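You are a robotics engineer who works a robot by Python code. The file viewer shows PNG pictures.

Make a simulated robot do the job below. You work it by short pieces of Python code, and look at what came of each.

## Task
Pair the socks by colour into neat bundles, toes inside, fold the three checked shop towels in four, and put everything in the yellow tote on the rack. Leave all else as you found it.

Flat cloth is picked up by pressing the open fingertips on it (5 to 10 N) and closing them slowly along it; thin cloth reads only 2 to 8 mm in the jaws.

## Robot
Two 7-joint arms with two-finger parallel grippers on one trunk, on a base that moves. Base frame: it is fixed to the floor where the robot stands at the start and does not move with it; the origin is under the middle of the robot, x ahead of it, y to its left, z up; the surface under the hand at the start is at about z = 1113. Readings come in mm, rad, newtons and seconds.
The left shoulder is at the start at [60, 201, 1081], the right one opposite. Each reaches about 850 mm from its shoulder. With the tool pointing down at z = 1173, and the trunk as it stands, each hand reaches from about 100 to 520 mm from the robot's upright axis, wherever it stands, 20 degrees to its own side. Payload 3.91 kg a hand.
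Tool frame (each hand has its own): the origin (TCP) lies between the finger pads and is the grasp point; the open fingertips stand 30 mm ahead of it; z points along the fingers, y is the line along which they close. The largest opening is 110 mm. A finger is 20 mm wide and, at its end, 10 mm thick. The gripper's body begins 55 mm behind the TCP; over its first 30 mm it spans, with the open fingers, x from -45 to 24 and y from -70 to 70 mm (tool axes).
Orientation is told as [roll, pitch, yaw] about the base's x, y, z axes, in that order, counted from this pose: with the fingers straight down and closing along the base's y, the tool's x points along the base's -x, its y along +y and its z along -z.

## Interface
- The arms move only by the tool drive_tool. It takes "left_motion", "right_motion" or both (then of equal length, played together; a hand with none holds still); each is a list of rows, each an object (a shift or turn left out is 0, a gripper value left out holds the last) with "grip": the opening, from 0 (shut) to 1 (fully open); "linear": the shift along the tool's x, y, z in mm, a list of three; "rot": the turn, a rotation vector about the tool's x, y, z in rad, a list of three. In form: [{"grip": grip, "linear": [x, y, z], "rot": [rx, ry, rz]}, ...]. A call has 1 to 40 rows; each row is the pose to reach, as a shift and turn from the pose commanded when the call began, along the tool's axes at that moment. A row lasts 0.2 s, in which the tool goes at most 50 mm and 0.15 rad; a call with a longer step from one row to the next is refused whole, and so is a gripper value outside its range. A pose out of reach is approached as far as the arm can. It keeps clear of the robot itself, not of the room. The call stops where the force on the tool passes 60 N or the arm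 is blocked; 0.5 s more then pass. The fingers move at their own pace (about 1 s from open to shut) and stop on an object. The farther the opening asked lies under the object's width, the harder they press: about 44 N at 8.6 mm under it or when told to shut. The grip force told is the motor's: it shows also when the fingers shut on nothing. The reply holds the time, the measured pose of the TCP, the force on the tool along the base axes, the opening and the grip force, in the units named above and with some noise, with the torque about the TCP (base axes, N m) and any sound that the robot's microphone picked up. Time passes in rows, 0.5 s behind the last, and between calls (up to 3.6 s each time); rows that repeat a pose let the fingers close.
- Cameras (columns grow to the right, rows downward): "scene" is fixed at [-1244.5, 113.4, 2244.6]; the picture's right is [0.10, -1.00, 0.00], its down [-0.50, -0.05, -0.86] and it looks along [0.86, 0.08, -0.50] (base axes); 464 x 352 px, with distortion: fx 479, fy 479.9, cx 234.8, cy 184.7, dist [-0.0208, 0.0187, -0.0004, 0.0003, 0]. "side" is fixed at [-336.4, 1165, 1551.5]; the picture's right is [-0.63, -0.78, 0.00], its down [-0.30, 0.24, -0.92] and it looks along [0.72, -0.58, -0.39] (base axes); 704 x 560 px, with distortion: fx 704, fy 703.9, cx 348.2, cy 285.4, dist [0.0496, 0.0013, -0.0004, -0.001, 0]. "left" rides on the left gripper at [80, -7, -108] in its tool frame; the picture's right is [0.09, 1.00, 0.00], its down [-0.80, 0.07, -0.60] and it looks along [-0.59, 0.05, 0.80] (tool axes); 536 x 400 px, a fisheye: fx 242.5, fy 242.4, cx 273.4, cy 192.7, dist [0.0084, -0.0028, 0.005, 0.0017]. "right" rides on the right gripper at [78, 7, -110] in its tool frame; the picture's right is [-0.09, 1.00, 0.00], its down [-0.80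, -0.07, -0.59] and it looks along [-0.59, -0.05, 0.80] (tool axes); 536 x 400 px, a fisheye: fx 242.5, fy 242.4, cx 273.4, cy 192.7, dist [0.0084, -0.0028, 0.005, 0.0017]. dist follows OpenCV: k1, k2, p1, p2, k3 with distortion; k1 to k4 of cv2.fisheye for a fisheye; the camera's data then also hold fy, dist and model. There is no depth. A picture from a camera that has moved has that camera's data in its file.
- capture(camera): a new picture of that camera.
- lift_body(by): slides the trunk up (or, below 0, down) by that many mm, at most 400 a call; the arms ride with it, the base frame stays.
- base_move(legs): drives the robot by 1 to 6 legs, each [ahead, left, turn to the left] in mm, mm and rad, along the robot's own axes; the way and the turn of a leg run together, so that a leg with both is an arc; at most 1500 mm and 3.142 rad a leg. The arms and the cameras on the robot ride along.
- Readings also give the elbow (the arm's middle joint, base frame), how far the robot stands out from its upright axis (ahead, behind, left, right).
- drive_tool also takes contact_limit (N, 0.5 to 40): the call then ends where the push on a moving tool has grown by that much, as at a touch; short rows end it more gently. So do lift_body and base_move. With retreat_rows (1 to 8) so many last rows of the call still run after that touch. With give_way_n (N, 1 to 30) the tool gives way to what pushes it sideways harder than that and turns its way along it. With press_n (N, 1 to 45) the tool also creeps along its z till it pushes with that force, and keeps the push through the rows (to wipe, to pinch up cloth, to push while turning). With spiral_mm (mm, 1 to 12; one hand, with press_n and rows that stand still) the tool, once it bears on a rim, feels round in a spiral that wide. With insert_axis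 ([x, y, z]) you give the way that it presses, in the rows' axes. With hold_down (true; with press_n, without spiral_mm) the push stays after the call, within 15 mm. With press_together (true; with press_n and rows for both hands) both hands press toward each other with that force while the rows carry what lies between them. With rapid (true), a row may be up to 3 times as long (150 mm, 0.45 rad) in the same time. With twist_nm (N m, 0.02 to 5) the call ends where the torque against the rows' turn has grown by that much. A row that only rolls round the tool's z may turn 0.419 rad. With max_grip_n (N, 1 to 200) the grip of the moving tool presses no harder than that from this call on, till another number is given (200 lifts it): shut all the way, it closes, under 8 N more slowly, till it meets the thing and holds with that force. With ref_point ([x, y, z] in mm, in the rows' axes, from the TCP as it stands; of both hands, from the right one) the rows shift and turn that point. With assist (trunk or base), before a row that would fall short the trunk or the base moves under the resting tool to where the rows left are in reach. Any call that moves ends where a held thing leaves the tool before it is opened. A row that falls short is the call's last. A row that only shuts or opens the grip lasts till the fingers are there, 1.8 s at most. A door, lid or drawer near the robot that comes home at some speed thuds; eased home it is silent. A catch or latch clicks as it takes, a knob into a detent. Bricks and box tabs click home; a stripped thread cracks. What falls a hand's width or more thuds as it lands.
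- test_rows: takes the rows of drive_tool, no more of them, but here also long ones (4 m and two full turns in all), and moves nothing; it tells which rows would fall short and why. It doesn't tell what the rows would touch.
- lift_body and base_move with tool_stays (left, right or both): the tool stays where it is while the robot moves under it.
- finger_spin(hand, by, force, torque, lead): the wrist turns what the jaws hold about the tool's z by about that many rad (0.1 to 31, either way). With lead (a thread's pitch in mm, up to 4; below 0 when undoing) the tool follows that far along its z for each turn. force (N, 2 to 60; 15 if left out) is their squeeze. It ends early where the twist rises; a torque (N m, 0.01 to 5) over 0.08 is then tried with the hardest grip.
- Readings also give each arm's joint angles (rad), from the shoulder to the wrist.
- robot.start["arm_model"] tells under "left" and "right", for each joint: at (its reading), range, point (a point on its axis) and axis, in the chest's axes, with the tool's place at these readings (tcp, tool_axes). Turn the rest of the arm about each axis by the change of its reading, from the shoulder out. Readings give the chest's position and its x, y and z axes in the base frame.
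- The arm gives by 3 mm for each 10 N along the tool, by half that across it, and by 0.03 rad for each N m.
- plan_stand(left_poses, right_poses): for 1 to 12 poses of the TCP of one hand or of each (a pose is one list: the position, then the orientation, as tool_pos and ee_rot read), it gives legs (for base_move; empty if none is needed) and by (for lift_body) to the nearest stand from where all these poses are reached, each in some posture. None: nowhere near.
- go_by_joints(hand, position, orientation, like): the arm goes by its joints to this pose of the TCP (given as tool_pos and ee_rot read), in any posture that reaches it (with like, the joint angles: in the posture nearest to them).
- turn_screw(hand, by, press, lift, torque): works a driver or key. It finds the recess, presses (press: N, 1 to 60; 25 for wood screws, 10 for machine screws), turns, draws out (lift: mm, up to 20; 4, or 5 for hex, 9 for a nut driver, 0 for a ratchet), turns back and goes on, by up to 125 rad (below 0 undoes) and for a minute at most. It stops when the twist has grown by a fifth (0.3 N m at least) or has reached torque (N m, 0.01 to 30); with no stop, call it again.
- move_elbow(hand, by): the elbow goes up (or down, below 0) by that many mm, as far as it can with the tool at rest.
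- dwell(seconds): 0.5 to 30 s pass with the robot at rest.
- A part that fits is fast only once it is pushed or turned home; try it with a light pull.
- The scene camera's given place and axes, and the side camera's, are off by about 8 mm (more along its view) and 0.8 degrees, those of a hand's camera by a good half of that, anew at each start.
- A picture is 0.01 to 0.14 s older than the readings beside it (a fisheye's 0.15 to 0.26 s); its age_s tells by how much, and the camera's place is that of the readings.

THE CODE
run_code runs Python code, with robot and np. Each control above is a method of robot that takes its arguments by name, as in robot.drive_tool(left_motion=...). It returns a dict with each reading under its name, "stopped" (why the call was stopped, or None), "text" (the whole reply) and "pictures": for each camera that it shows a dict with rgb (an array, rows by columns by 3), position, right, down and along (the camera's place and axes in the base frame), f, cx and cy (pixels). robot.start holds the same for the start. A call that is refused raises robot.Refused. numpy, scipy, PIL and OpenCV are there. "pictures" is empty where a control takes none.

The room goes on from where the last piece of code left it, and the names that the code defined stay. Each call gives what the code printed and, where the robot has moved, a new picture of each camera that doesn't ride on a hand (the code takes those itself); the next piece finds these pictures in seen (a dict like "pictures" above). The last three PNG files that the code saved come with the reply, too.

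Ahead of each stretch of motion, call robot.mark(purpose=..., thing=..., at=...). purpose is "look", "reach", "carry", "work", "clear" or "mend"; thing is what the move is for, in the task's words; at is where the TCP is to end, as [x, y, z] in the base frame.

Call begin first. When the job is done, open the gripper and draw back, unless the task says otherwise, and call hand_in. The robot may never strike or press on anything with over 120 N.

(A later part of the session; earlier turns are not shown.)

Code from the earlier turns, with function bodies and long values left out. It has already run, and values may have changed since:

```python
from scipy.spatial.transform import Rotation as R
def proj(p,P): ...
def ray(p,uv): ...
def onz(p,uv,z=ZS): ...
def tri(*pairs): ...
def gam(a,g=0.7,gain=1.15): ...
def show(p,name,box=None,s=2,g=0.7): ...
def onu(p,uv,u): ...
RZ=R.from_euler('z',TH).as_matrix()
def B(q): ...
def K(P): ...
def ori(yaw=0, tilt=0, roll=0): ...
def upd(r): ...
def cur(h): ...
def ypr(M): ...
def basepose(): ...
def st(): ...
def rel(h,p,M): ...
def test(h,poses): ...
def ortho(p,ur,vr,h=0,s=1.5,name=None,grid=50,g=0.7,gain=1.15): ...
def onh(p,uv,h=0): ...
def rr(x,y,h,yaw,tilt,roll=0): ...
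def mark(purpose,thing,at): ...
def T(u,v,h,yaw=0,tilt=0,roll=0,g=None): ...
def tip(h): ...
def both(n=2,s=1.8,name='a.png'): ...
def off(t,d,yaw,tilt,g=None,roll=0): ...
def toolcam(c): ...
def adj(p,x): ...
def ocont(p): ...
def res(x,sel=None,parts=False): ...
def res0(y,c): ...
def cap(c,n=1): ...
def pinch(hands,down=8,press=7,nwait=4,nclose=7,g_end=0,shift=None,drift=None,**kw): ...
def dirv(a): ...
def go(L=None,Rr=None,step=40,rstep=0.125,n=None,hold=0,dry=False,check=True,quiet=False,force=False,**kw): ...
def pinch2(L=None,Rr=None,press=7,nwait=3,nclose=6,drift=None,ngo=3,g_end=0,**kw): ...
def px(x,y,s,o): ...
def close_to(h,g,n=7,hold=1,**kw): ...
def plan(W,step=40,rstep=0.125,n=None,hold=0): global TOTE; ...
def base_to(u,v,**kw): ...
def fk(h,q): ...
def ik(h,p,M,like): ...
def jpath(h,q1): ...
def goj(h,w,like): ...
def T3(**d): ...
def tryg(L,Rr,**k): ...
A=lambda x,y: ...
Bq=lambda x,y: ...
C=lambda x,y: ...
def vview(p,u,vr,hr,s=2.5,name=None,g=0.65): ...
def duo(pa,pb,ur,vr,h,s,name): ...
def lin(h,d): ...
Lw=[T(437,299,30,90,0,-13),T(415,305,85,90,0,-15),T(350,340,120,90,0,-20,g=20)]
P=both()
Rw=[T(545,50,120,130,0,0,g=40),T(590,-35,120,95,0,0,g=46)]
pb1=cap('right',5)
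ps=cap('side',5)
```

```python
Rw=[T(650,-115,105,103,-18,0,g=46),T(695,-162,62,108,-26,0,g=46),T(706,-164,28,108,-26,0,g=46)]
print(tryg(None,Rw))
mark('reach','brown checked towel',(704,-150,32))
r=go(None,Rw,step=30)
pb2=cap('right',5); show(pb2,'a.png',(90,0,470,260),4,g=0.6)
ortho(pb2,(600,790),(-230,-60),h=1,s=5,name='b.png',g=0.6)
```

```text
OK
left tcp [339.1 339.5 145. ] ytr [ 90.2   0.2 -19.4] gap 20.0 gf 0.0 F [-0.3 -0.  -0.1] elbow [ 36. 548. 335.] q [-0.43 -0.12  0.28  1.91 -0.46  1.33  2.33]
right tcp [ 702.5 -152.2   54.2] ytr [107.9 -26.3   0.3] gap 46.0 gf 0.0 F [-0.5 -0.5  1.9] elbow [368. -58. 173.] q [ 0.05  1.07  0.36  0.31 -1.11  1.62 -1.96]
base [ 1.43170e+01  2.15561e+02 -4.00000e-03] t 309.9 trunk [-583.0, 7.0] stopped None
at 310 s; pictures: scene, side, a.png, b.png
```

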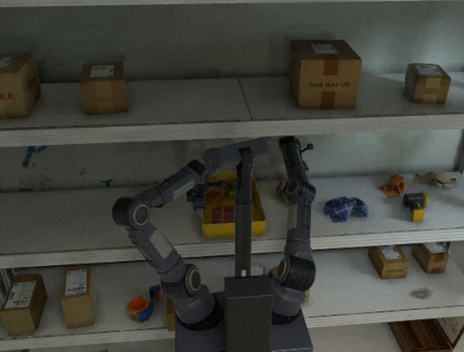

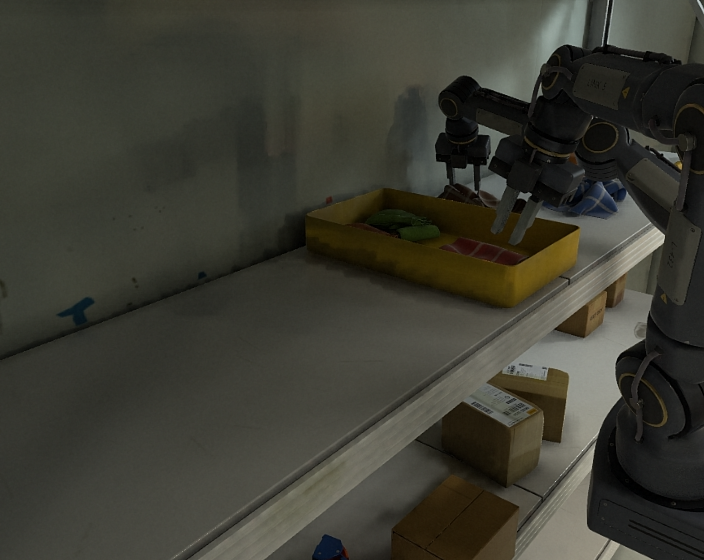

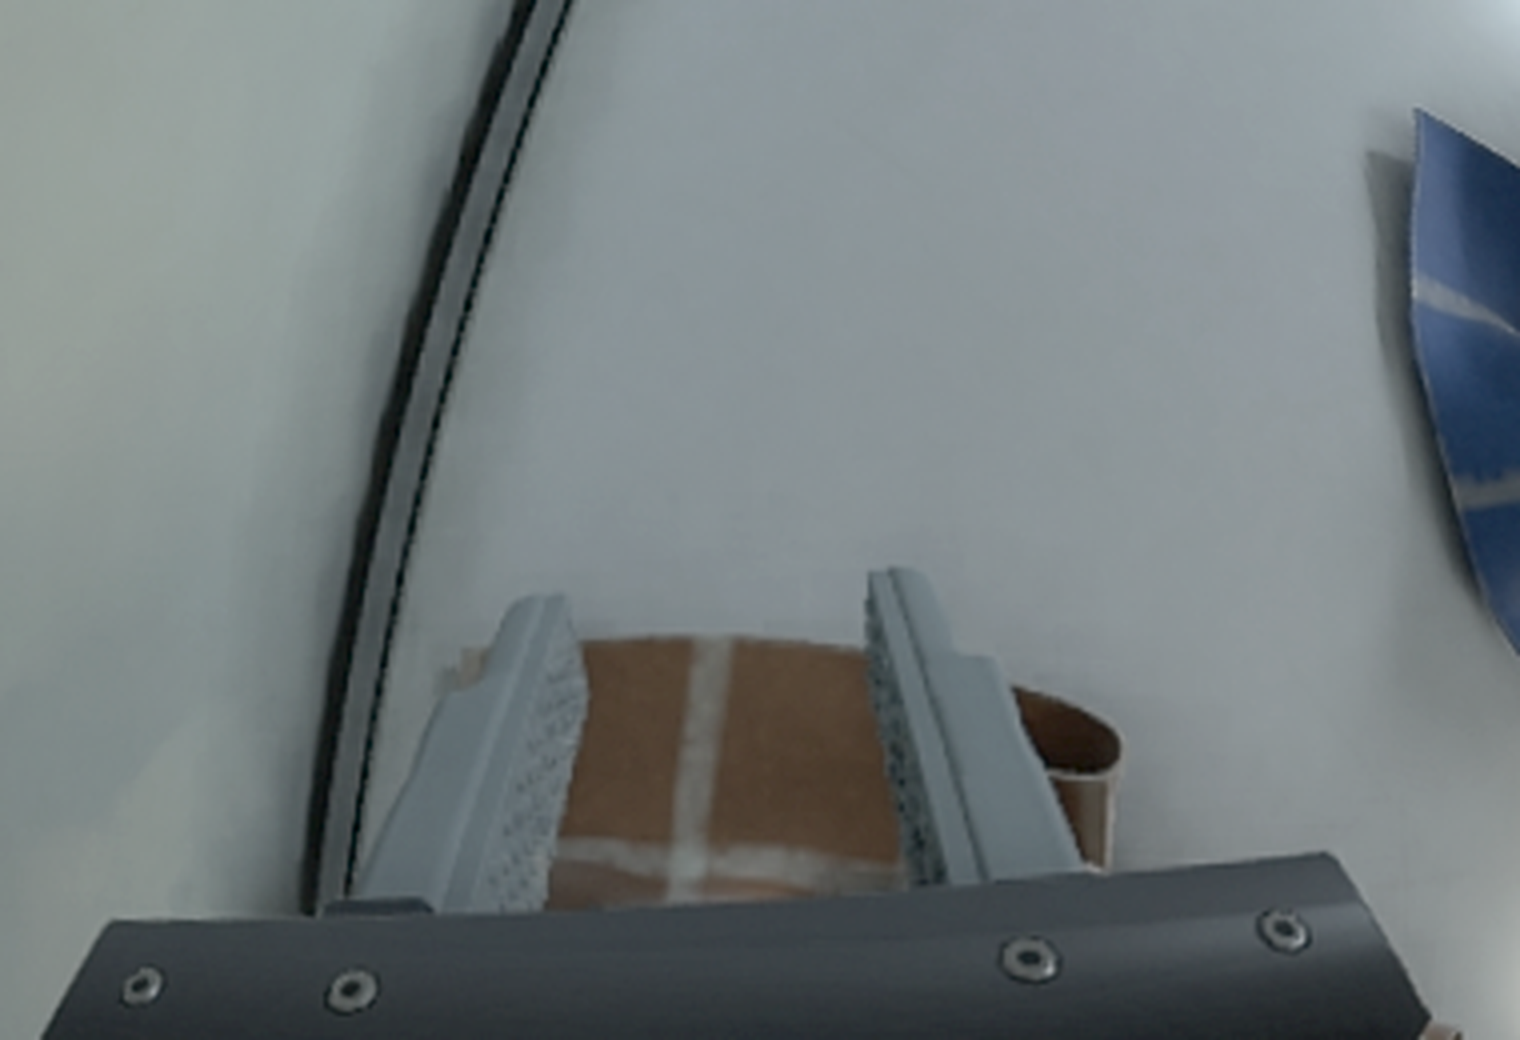

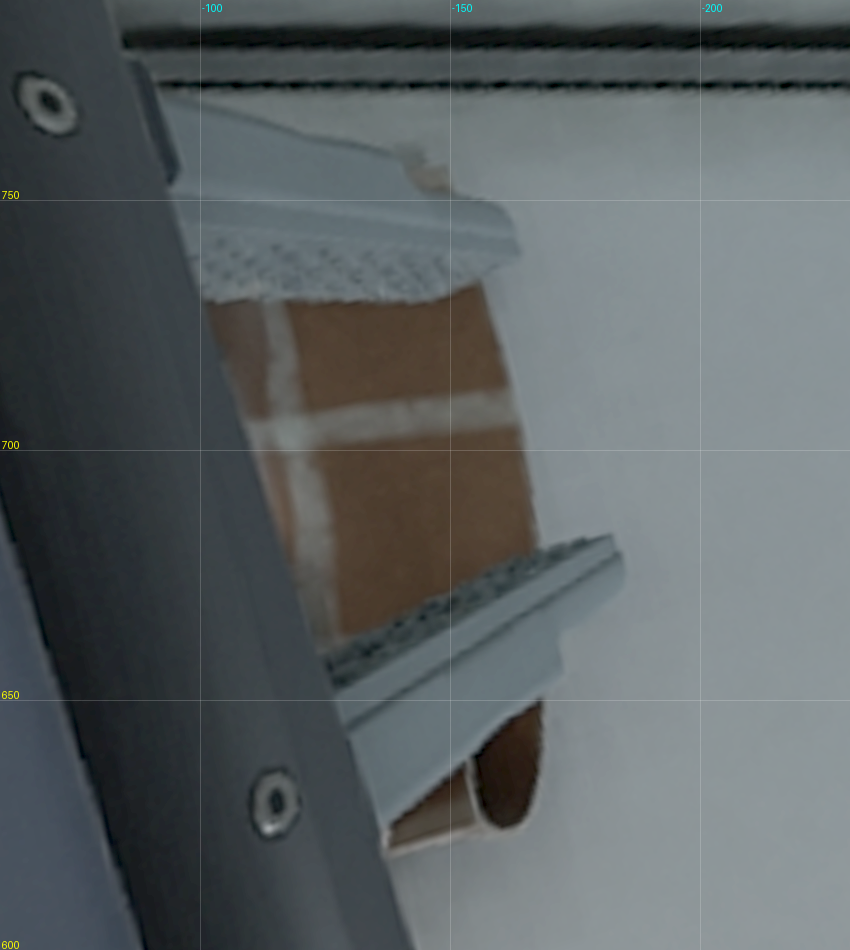

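```python
r=pinch2(Rr=T(707,-159,6,104,-26,0,g=46),press=10,ngo=3,nwait=4,nclose=6)
p=cap('right',3); show(p,'a.png',(90,0,470,260),4,g=0.6)
```

```text
left tcp [339.  339.8 145. ] ytr [ 90.2   0.2 -19.4] gap 20.0 gf 0.1 F [-0.3 -0.4 -0.2] elbow [ 37. 547. 336.] q [-0.43 -0.12  0.28  1.91 -0.46  1.33  2.33]
right tcp [ 703.3 -148.2   32.5] ytr [104.1 -26.3  -0.4] gap 2.3 gf 27.7 F [-1.5 -0.7 10.6] elbow [370. -59. 168.] q [ 0.06  1.08  0.34  0.36 -1.1   1.6  -1.86]
base [ 1.43170e+01  2.15561e+02 -4.00000e-03] t 314.0 trunk [-583.0, 7.0] stopped None
tips {'right_motion': array([ 706.7, -161. ,    5.6])}
at 314 s; pictures: scene, side, a.png
```

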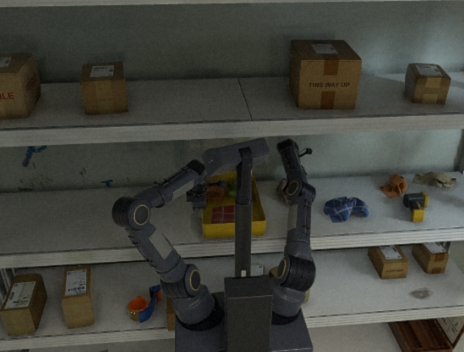

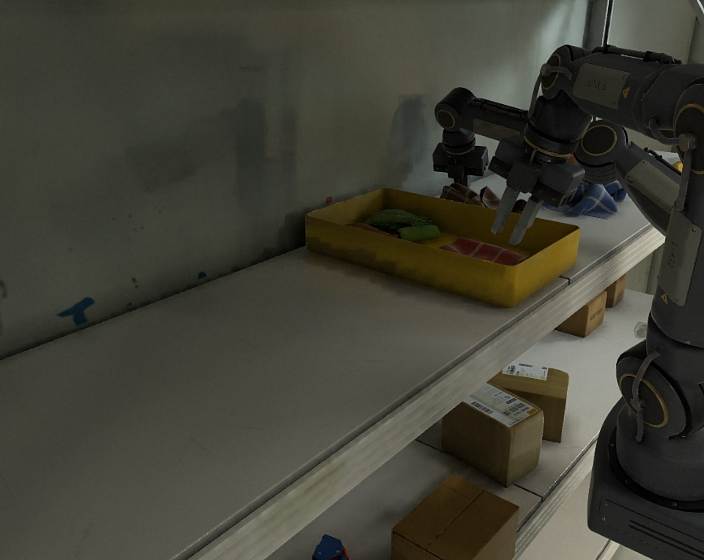

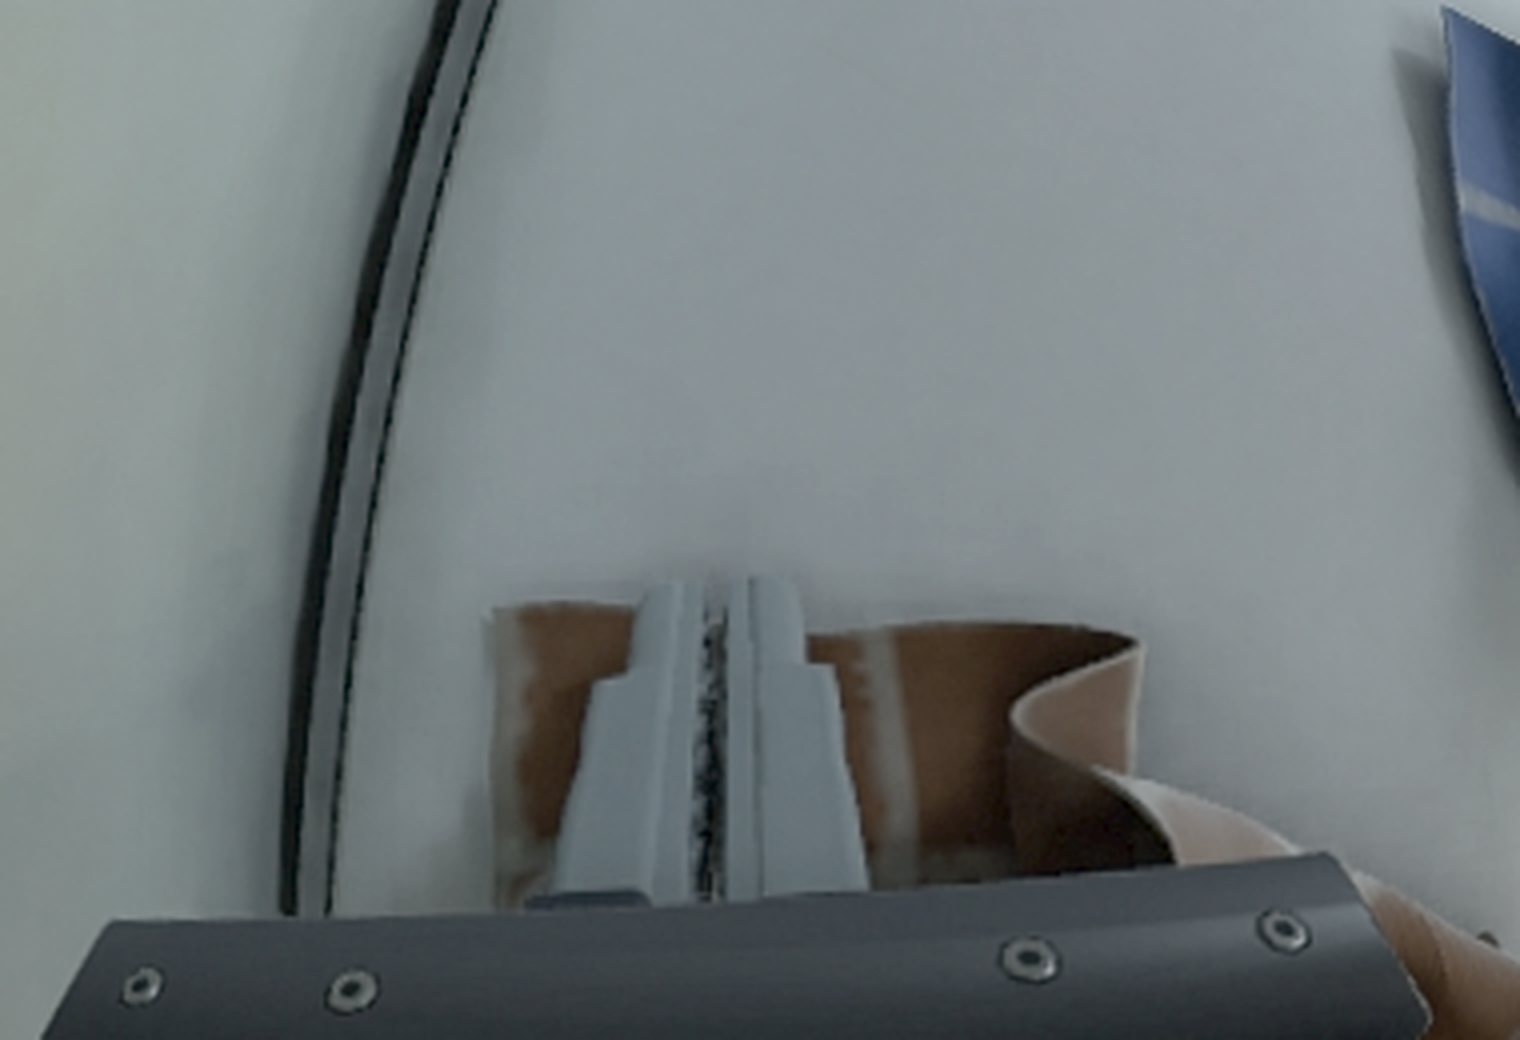

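```python
def TD(u,v,h,yaw,lean,az,g=None):
    """fingers lean by `lean` deg toward azimuth az (0=+u, 90=+v)"""
    a=np.radians(az); ax=np.array([np.sin(a),-np.cos(a),0.])
    M=R.from_rotvec(ax*np.radians(lean)).as_matrix()@ori(yaw)
    return (np.array([u,v,h],float)-30*M[:,2],M,None if g is None else g/110.)
print(np.round(TD(0,0,0,0,30,90)[1][:,2],2), np.round(TD(0,0,0,0,30,0)[1][:,2],2), np.round(cur('right')[1][:,2],2))
Rw=[TD(692,-150,45,100,24,-55),TD(630,-112,140,80,28,0),TD(520,-72,220,50,48,50),TD(380,-58,265,22,60,80),TD(245,-48,278,5,62,90),TD(222,30,305,0,56,92),TD(222,115,330,0,45,92)]
for w in Rw: print(np.round(w[0]-205*w[1][:,2]))
print(tryg(None,Rw))
```

```text
[ 0.    0.5  -0.87] [ 0.5   0.   -0.87] [ 0.12 -0.43 -0.9 ]
[637. -72. 260.]
[ 520. -112.  347.]
[ 408. -206.  377.]
[ 345. -258.  383.]
[ 245. -255.  388.]
[ 229. -165.  436.]
[228. -51. 496.]
WARN [('wrist high', 'right', array([ 381., -232.,  386.])), ('wrist high', 'right', array([ 376., -240.,  387.])), ('wrist high', 'right', array([ 243., -254.,  390.]))] 3
OK
at 314 s; pictures: scene, side
```

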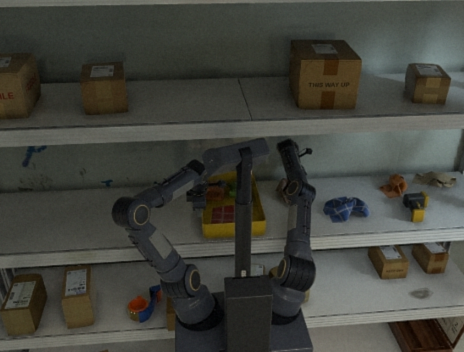

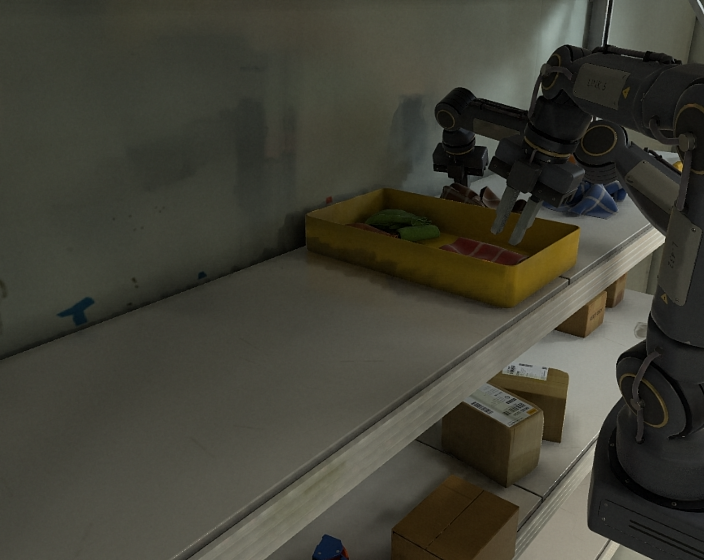

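```python
Rw=[TD(692,-150,45,100,24,-55),TD(630,-112,135,80,28,0),TD(520,-72,212,50,48,50),TD(380,-58,254,22,60,80),TD(245,-48,266,5,62,90),TD(222,30,300,0,56,92),TD(222,115,330,0,45,92)]
mark('carry','brown checked towel',(222,95,350))
r=go(None,Rw,step=38)
```

```text
left tcp [338.6 339.3 145.2] ytr [ 90.2   0.2 -19.4] gap 20.0 gf 0.0 F [-0.2 -0.5  0. ] elbow [ 37. 547. 335.] q [-0.43 -0.12  0.28  1.9  -0.46  1.34  2.33]
right tcp [225.2  94.2 350.8] ytr [-0.1 -1.8 45.5] gap 2.1 gf 27.2 F [-0.1 -0.3  0.2] elbow [ -17. -130.  318.] q [-0.38 -0.28  0.12  1.4   0.44  1.8   0.66]
base [ 1.43170e+01  2.15561e+02 -4.00000e-03] t 323.5 trunk [-583.0, 7.0] stopped None
at 324 s; pictures: scene, side
```

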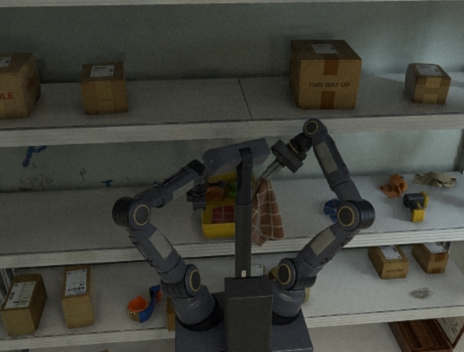

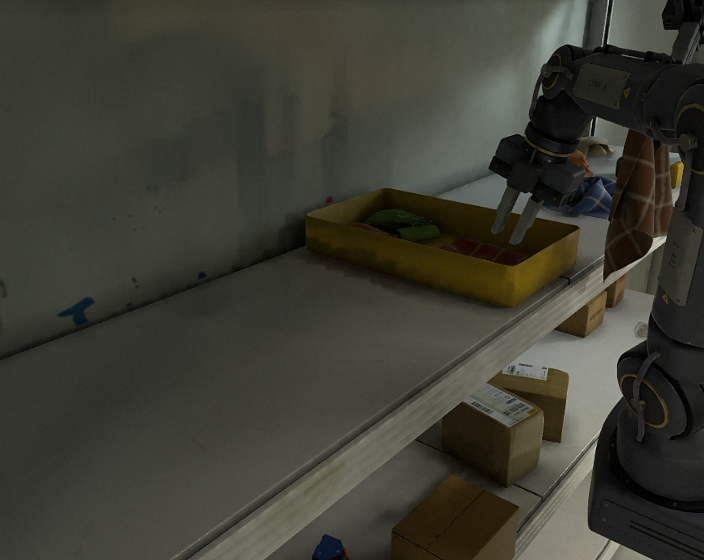

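```python
mark('carry','brown checked towel',(175,410,350))
r=base_to(-30,530); st()
```

```text
base [-3.56350e+01  5.28586e+02 -2.00000e-03] None
left tcp [292.8 652.3 145.1] ytr [ 90.2   0.2 -19.4] gap 20.0 gf 0.1 F [-0.3 -0.3 -0.4] elbow [ -8. 860. 335.] q [-0.43 -0.12  0.28  1.9  -0.46  1.34  2.33]
right tcp [179.9 406.8 351.4] ytr [-0.1 -1.7 45.5] gap 2.1 gf 27.8 F [-0.1 -0.2  0. ] elbow [-62. 182. 319.] q [-0.38 -0.28  0.12  1.39  0.44  1.8   0.66]
base [-3.56350e+01  5.28586e+02 -2.00000e-03] t 326.3 trunk [-583.0, 7.0] stopped None
at 326 s; pictures: scene, side
```

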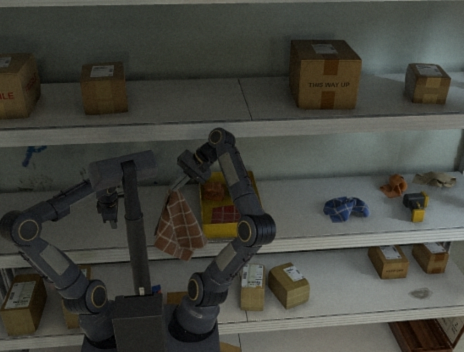

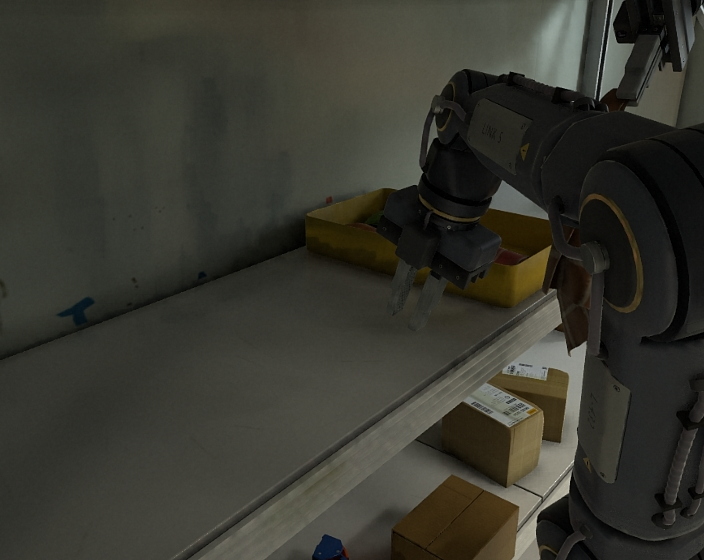

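```python
P=both(3); ps=cap('side',4); pc=cap('scene',5)
show(ps,'b.png',(440,60,704,460),3,g=0.55); show(pc,'c.png',(100,130,230,290),7)
```

```text
at 332 s; pictures: a.png, b.png, c.png
```

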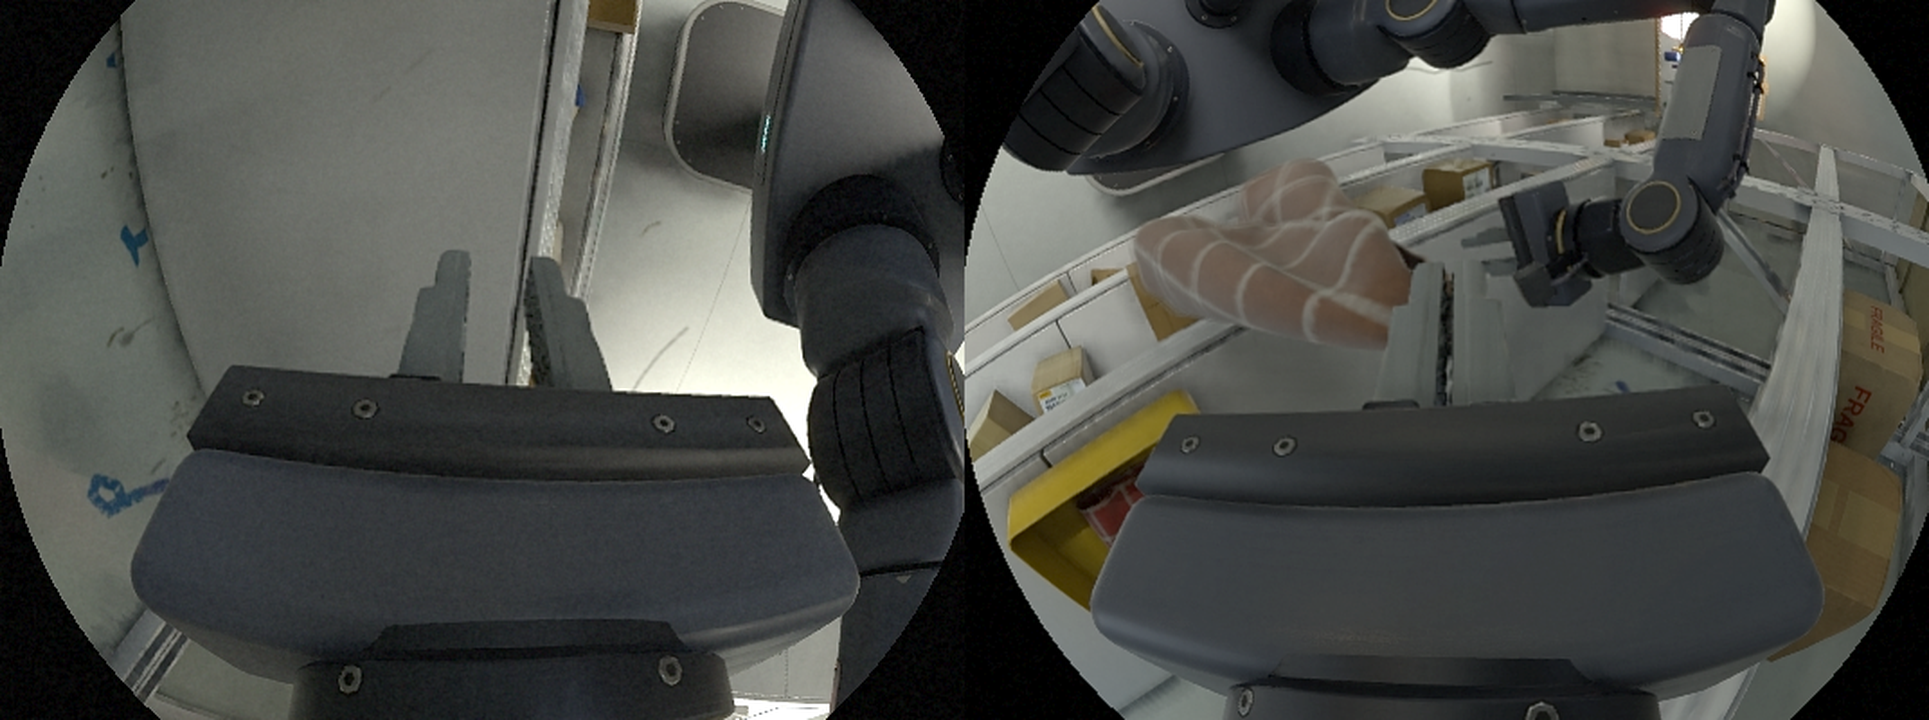

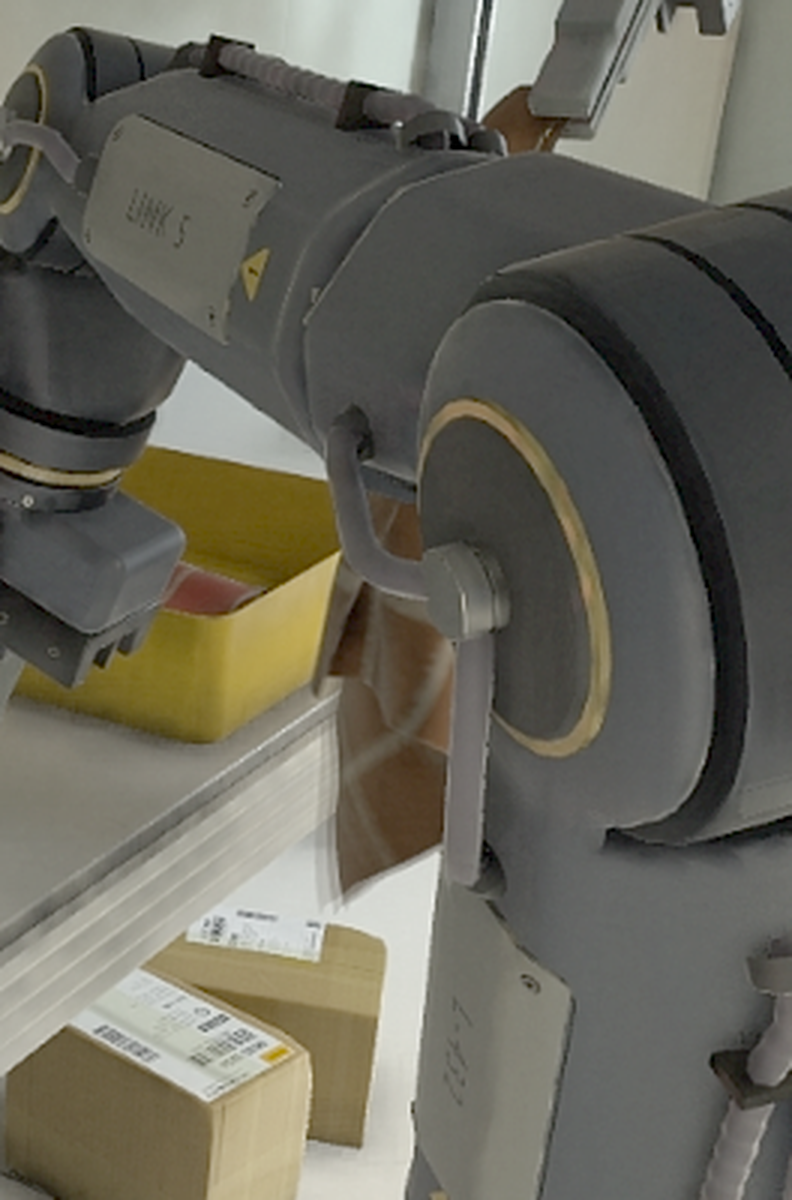

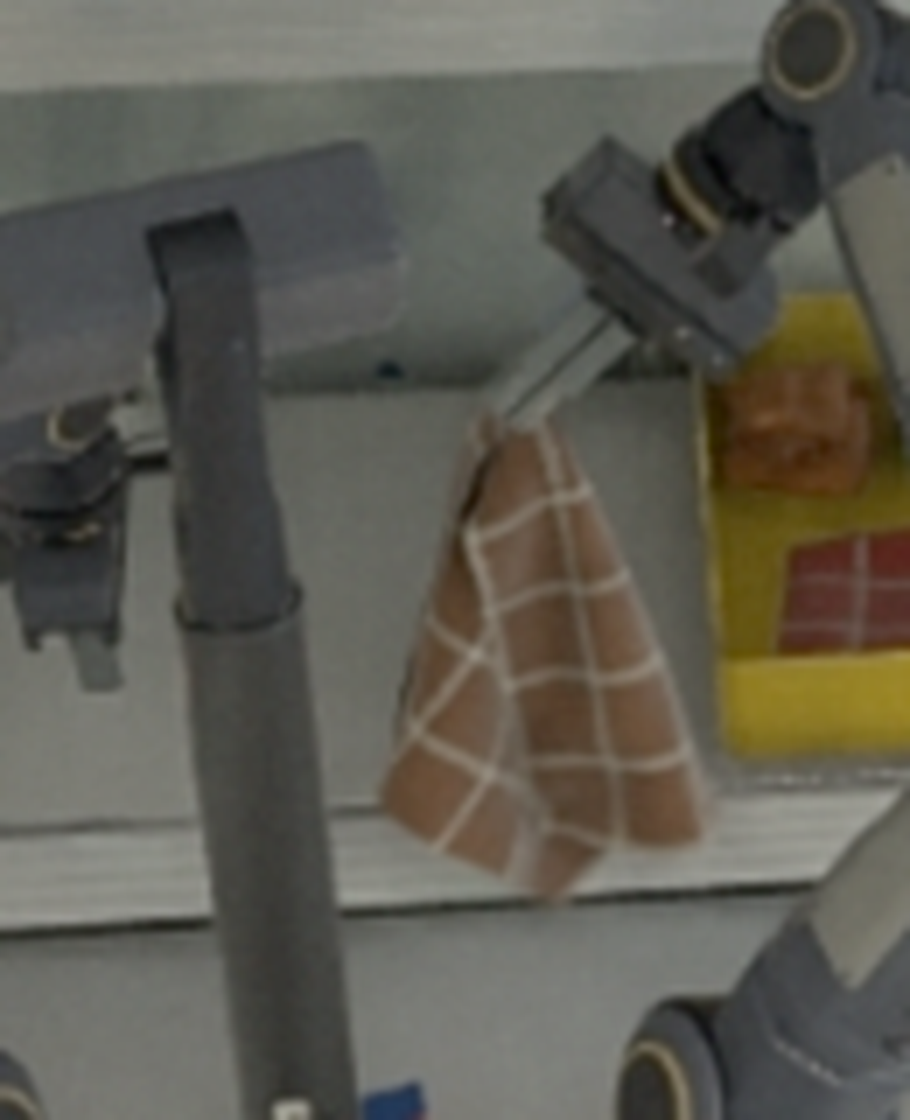

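```python
def onsphere(p,uv,c,rad):
    d=RZ.T@ray(p,uv)[0]; o=K(p['position']); b=d@(c-o); disc=b*b-((c-o)@(c-o)-rad*rad)
    return [np.round(o+d*(b+s*np.sqrt(max(disc,0)))) for s in(-1,1)],disc>0
tp=tip('right'); print(tp)
ps=cap('side',2); pr=cap('right',2); pc=cap('scene',2)
for rad in(220,230,240): print(rad,onsphere(ps,(545,291),tp,rad))
show(ps,'a.png',(520,200,620,380),7,g=0.55); show(pr,'b.png',(70,70,300,210),7,g=0.6)
```

```text
[179.30992438 428.20496192 330.37951439]
220 ([array([193., 551., 148.]), array([215., 498., 125.])], np.True_)
230 ([array([178., 588., 165.]), array([230., 461., 109.])], np.True_)
240 ([array([169., 611., 175.]), array([240., 438.,  98.])], np.True_)
at 333 s; pictures: a.png, b.png
```

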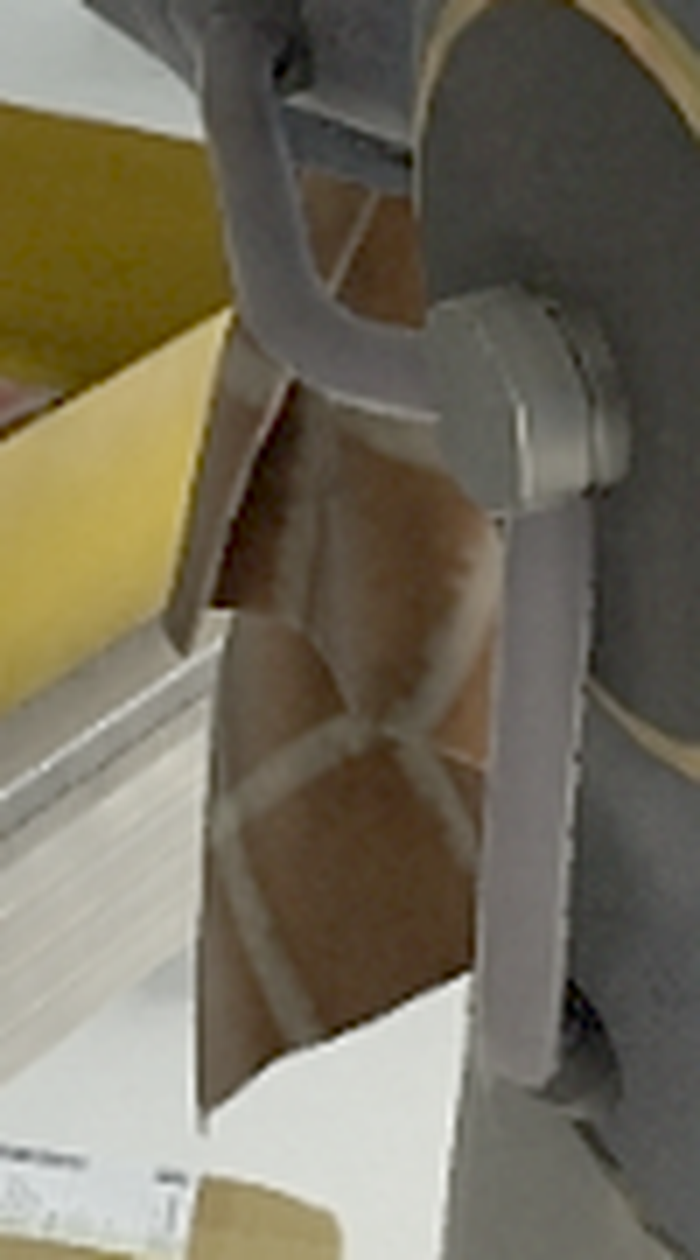

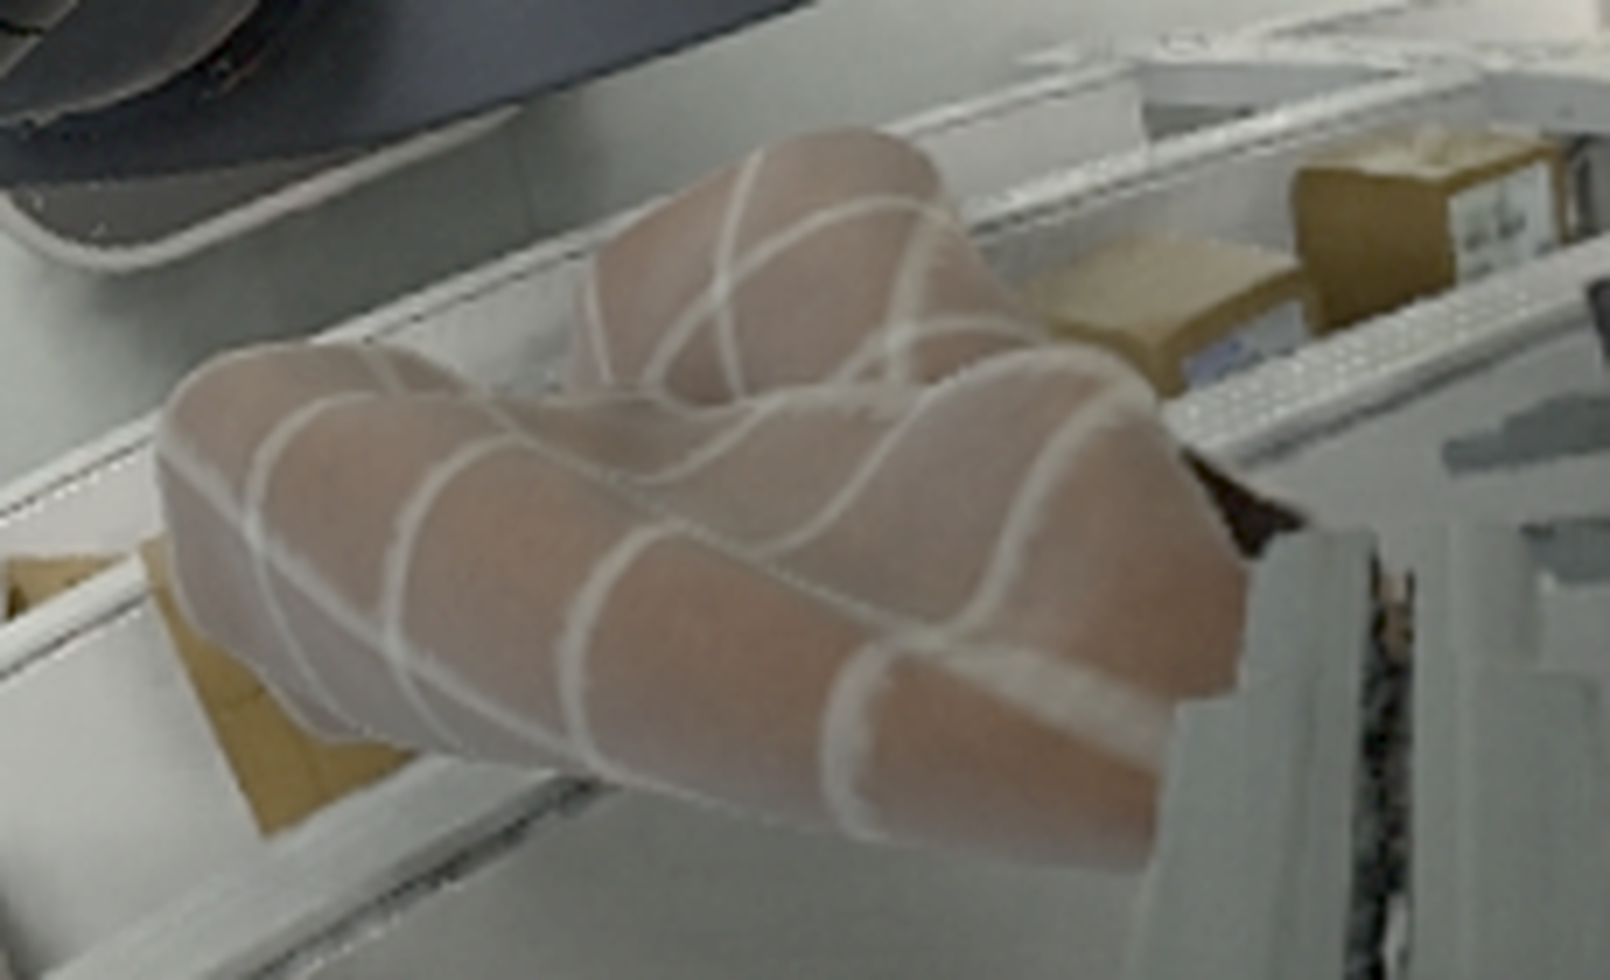

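```python
Lw=[T(268,610,135,92,-35,-8,g=30),T(240,555,135,96,-64,0,g=34)]
print(tryg(Lw,None))
mark('reach','brown checked towel',(232,470,125))
r=go(Lw,None,step=30,rstep=0.14)
```

```text
OK
left tcp [237.4 581.3 147.9] ytr [ 96.5 -64.    0.4] gap 34.1 gf 0.0 F [-0.1 -0.3  0. ] elbow [-61. 883. 313.] q [-0.48 -0.3  -0.22  2.23  0.77  1.01  1.57]
right tcp [179.6 406.5 351.4] ytr [-0.1 -1.7 45.6] gap 2.1 gf 27.9 F [-0.3 -0.3  0.1] elbow [-62. 182. 319.] q [-0.38 -0.28  0.12  1.39  0.44  1.8   0.66]
base [-3.56560e+01  5.28488e+02 -2.00000e-03] t 335.5 trunk [-583.0, 7.0] stopped None
at 335 s; pictures: scene, side
```

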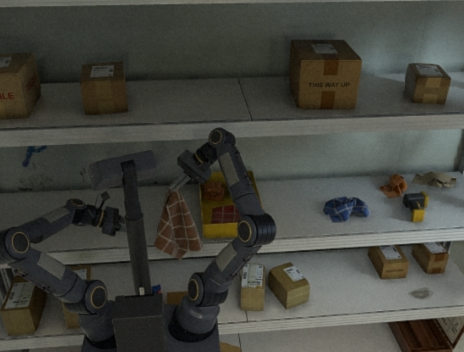

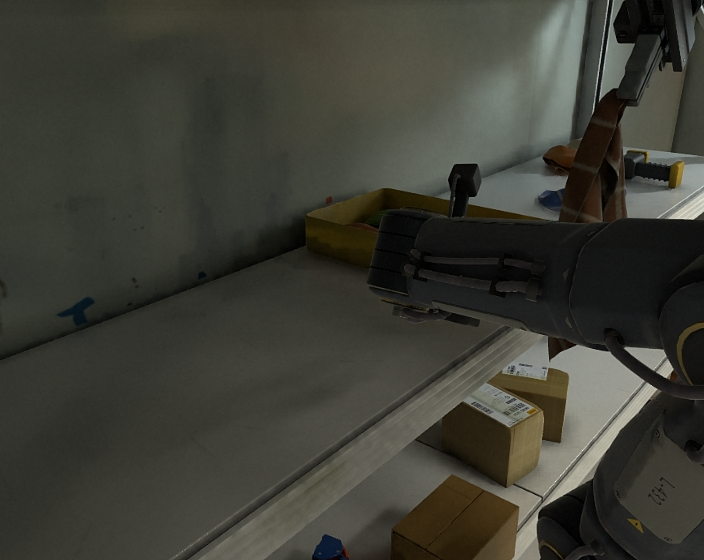

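```python
pl=cap('left',3); ps=cap('side',3); pc=cap('scene',4)
show(pl,'a.png',(130,0,430,230),5,g=0.55); show(ps,'b.png',(440,60,704,460),3,g=0.55); show(pc,'c.png',(100,130,230,290),7)
```

```text
at 335 s; pictures: a.png, b.png, c.png
```

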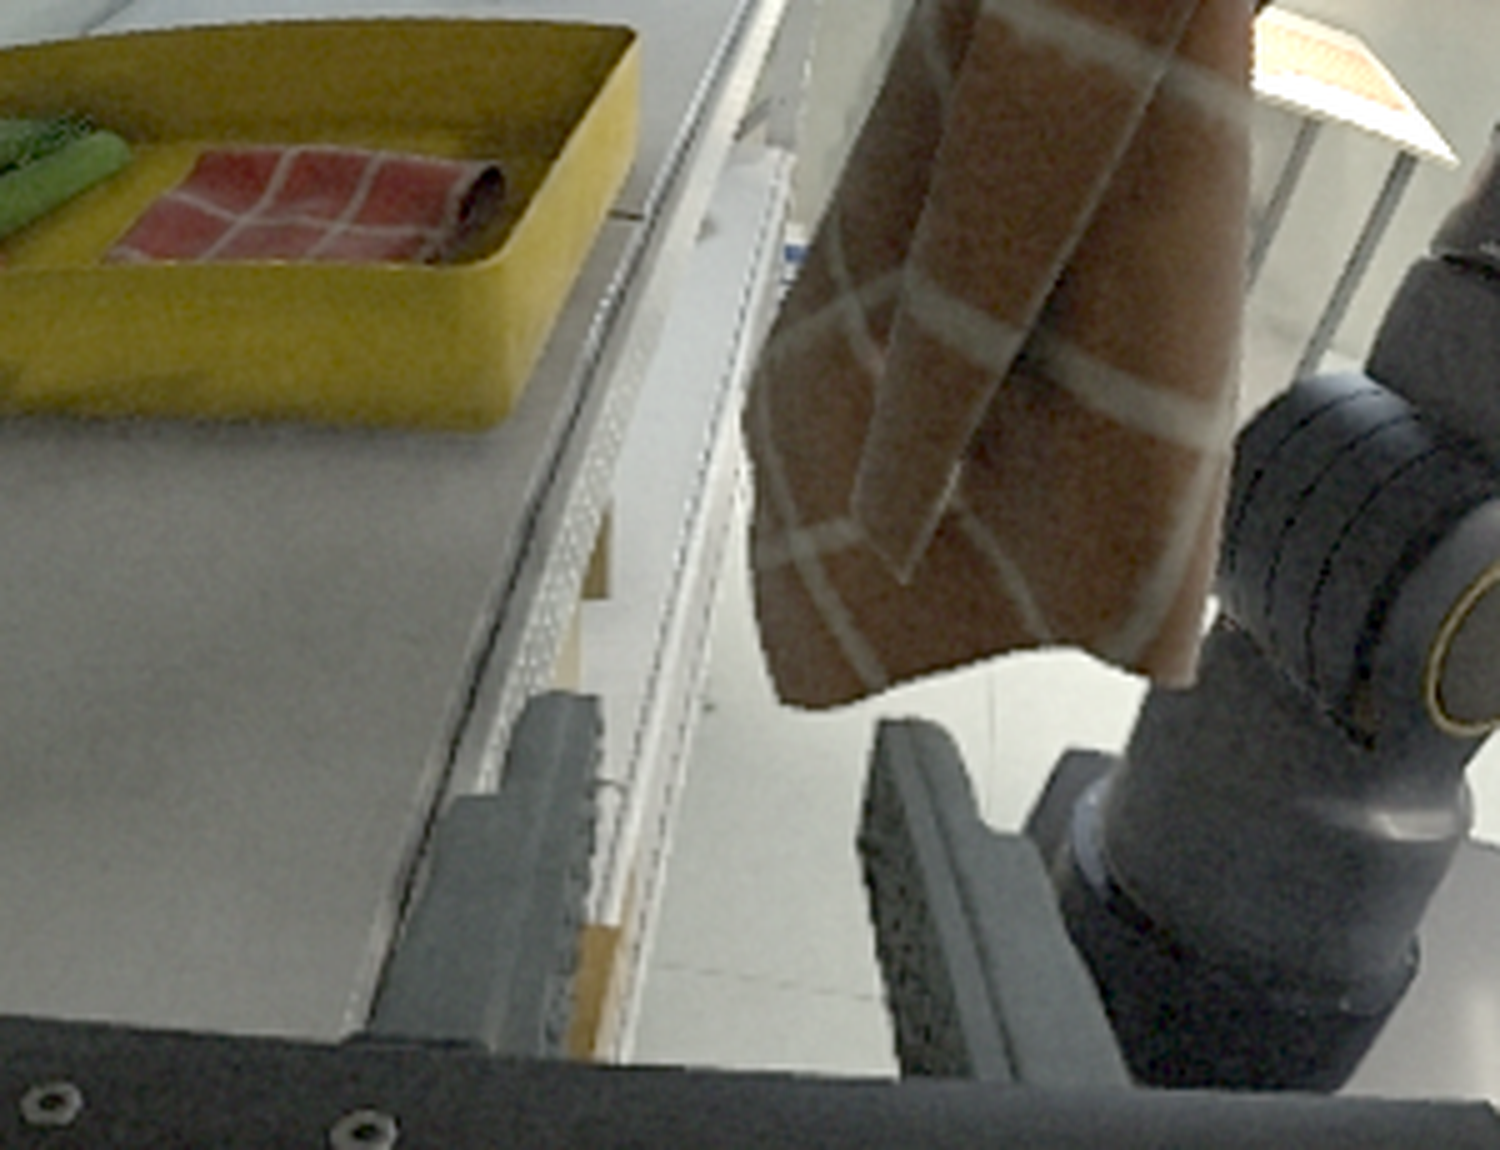

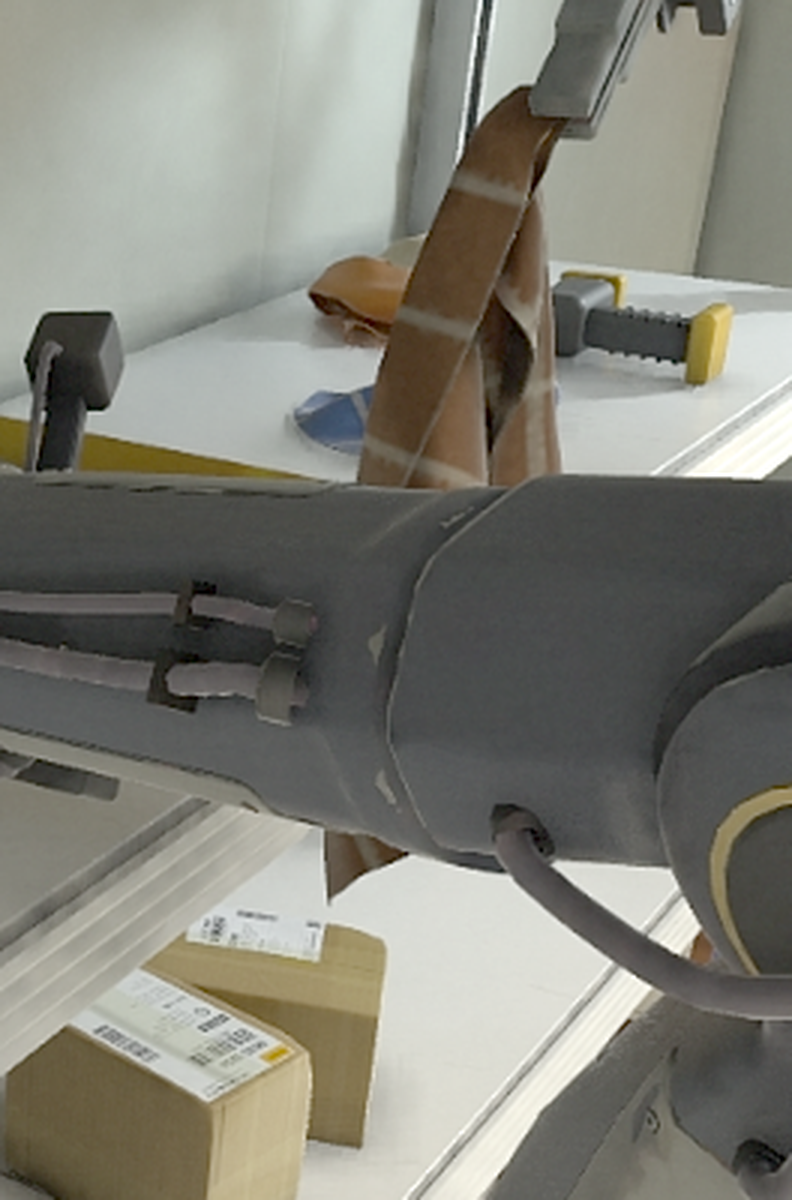

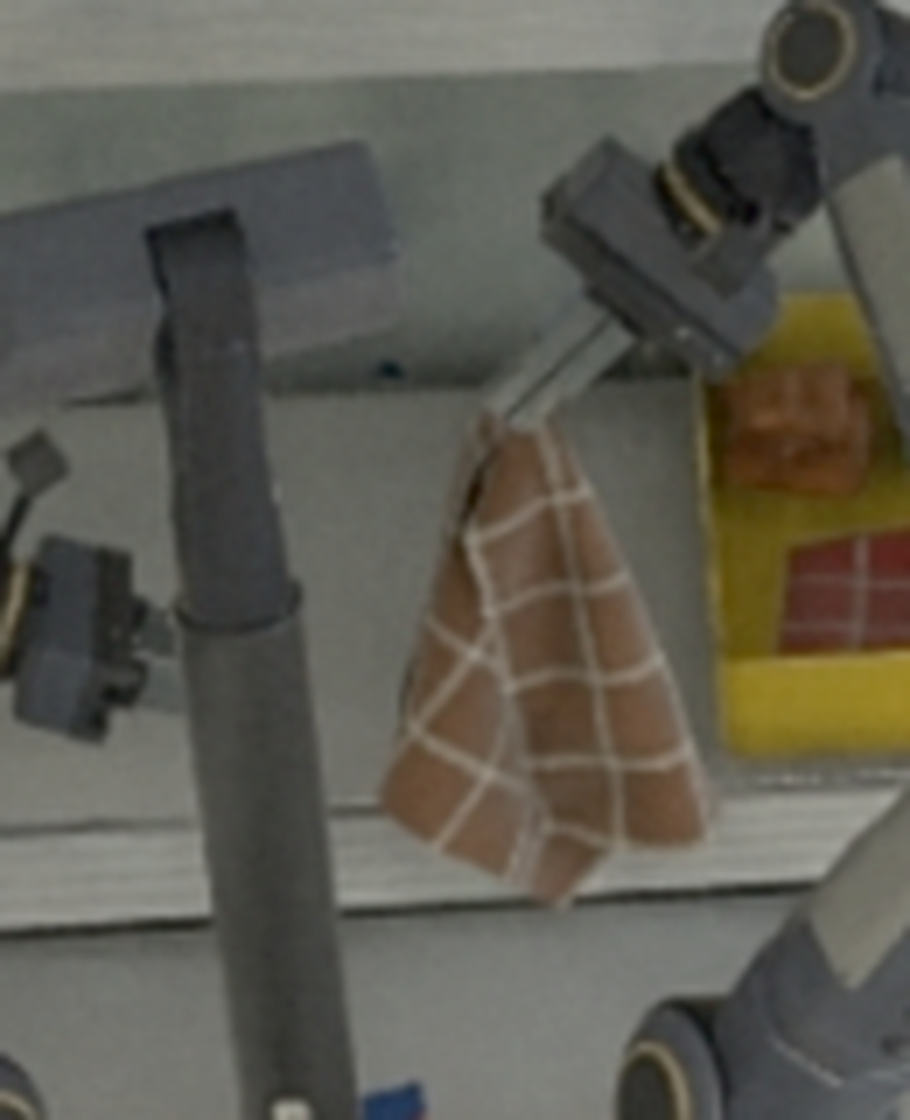

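```python
Ls=lambda x,y: px(x,y,5,(130,0)); Ss=lambda x,y: px(x,y,7,(520,200)); S3=lambda x,y: px(x,y,3,(440,60))
o=T3(K1=[(pl,Ls(905,582)),(ps,Ss(185,658))], e1=[(pl,Ls(1005,368)),(ps,Ss(292,368))], e2=[(pl,Ls(1168,65)),(ps,S3(412,470))], s1=[(pl,Ls(855,515)),(ps,Ss(163,618))], l1=[(pl,Ls(905,288)),(ps,Ss(222,380))])
print(np.linalg.norm(o['K1']-o['e1']),np.linalg.norm(o['e2']-o['e1']),np.linalg.norm(o['K1']-o['s1']),np.linalg.norm(o['l1']-o['e1']),np.linalg.norm(o['K1']-tip('right')))
print(K(pl['position']))
```

```text
K1 [216. 494. 119.] [1.6 1.6]
e1 [209. 488. 166.] [5. 5.]
e2 [198. 476. 212.] [0.1 0.1]
s1 [227. 480. 119.] [1. 1.]
l1 [226. 466. 158.] [0.3 0.3]
48.34266776085406 47.94471219029234 17.869734536853738 29.29811767012884 224.75759736440358
[239.45315551 649.25919316 263.8724474 ]
at 335 s; pictures: none, as the robot has not moved
```

```python
Lw=[T(219,522,143,100,-71,0,g=32),T(223.5,467,126,100,-72,0,g=30)]
print(tryg(Lw,None))
mark('reach','brown checked towel',(218,495,135))
r=go(Lw,None,step=18)
pl=cap('left',2); show(pl,'a.png',(130,0,430,230),5,g=0.55)
```

```text
OK
left tcp [218.2 495.9 135.2] ytr [ 99.3 -71.9  -0.4] gap 30.2 gf 0.2 F [ 0.2 -0.5 -0.3] elbow [-27. 881. 322.] q [-0.64 -0.21 -0.08  2.4   1.25  0.62  1.31]
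right tcp [179.8 406.2 351.4] ytr [-0.1 -1.7 45.6] gap 2.1 gf 27.4 F [-0.3 -0.3  0.1] elbow [-62. 182. 319.] q [-0.38 -0.28  0.12  1.39  0.44  1.8   0.66]
base [-3.56560e+01  5.28488e+02 -2.00000e-03] t 338.8 trunk [-583.0, 7.0] stopped None
at 339 s; pictures: scene, side, a.png
```

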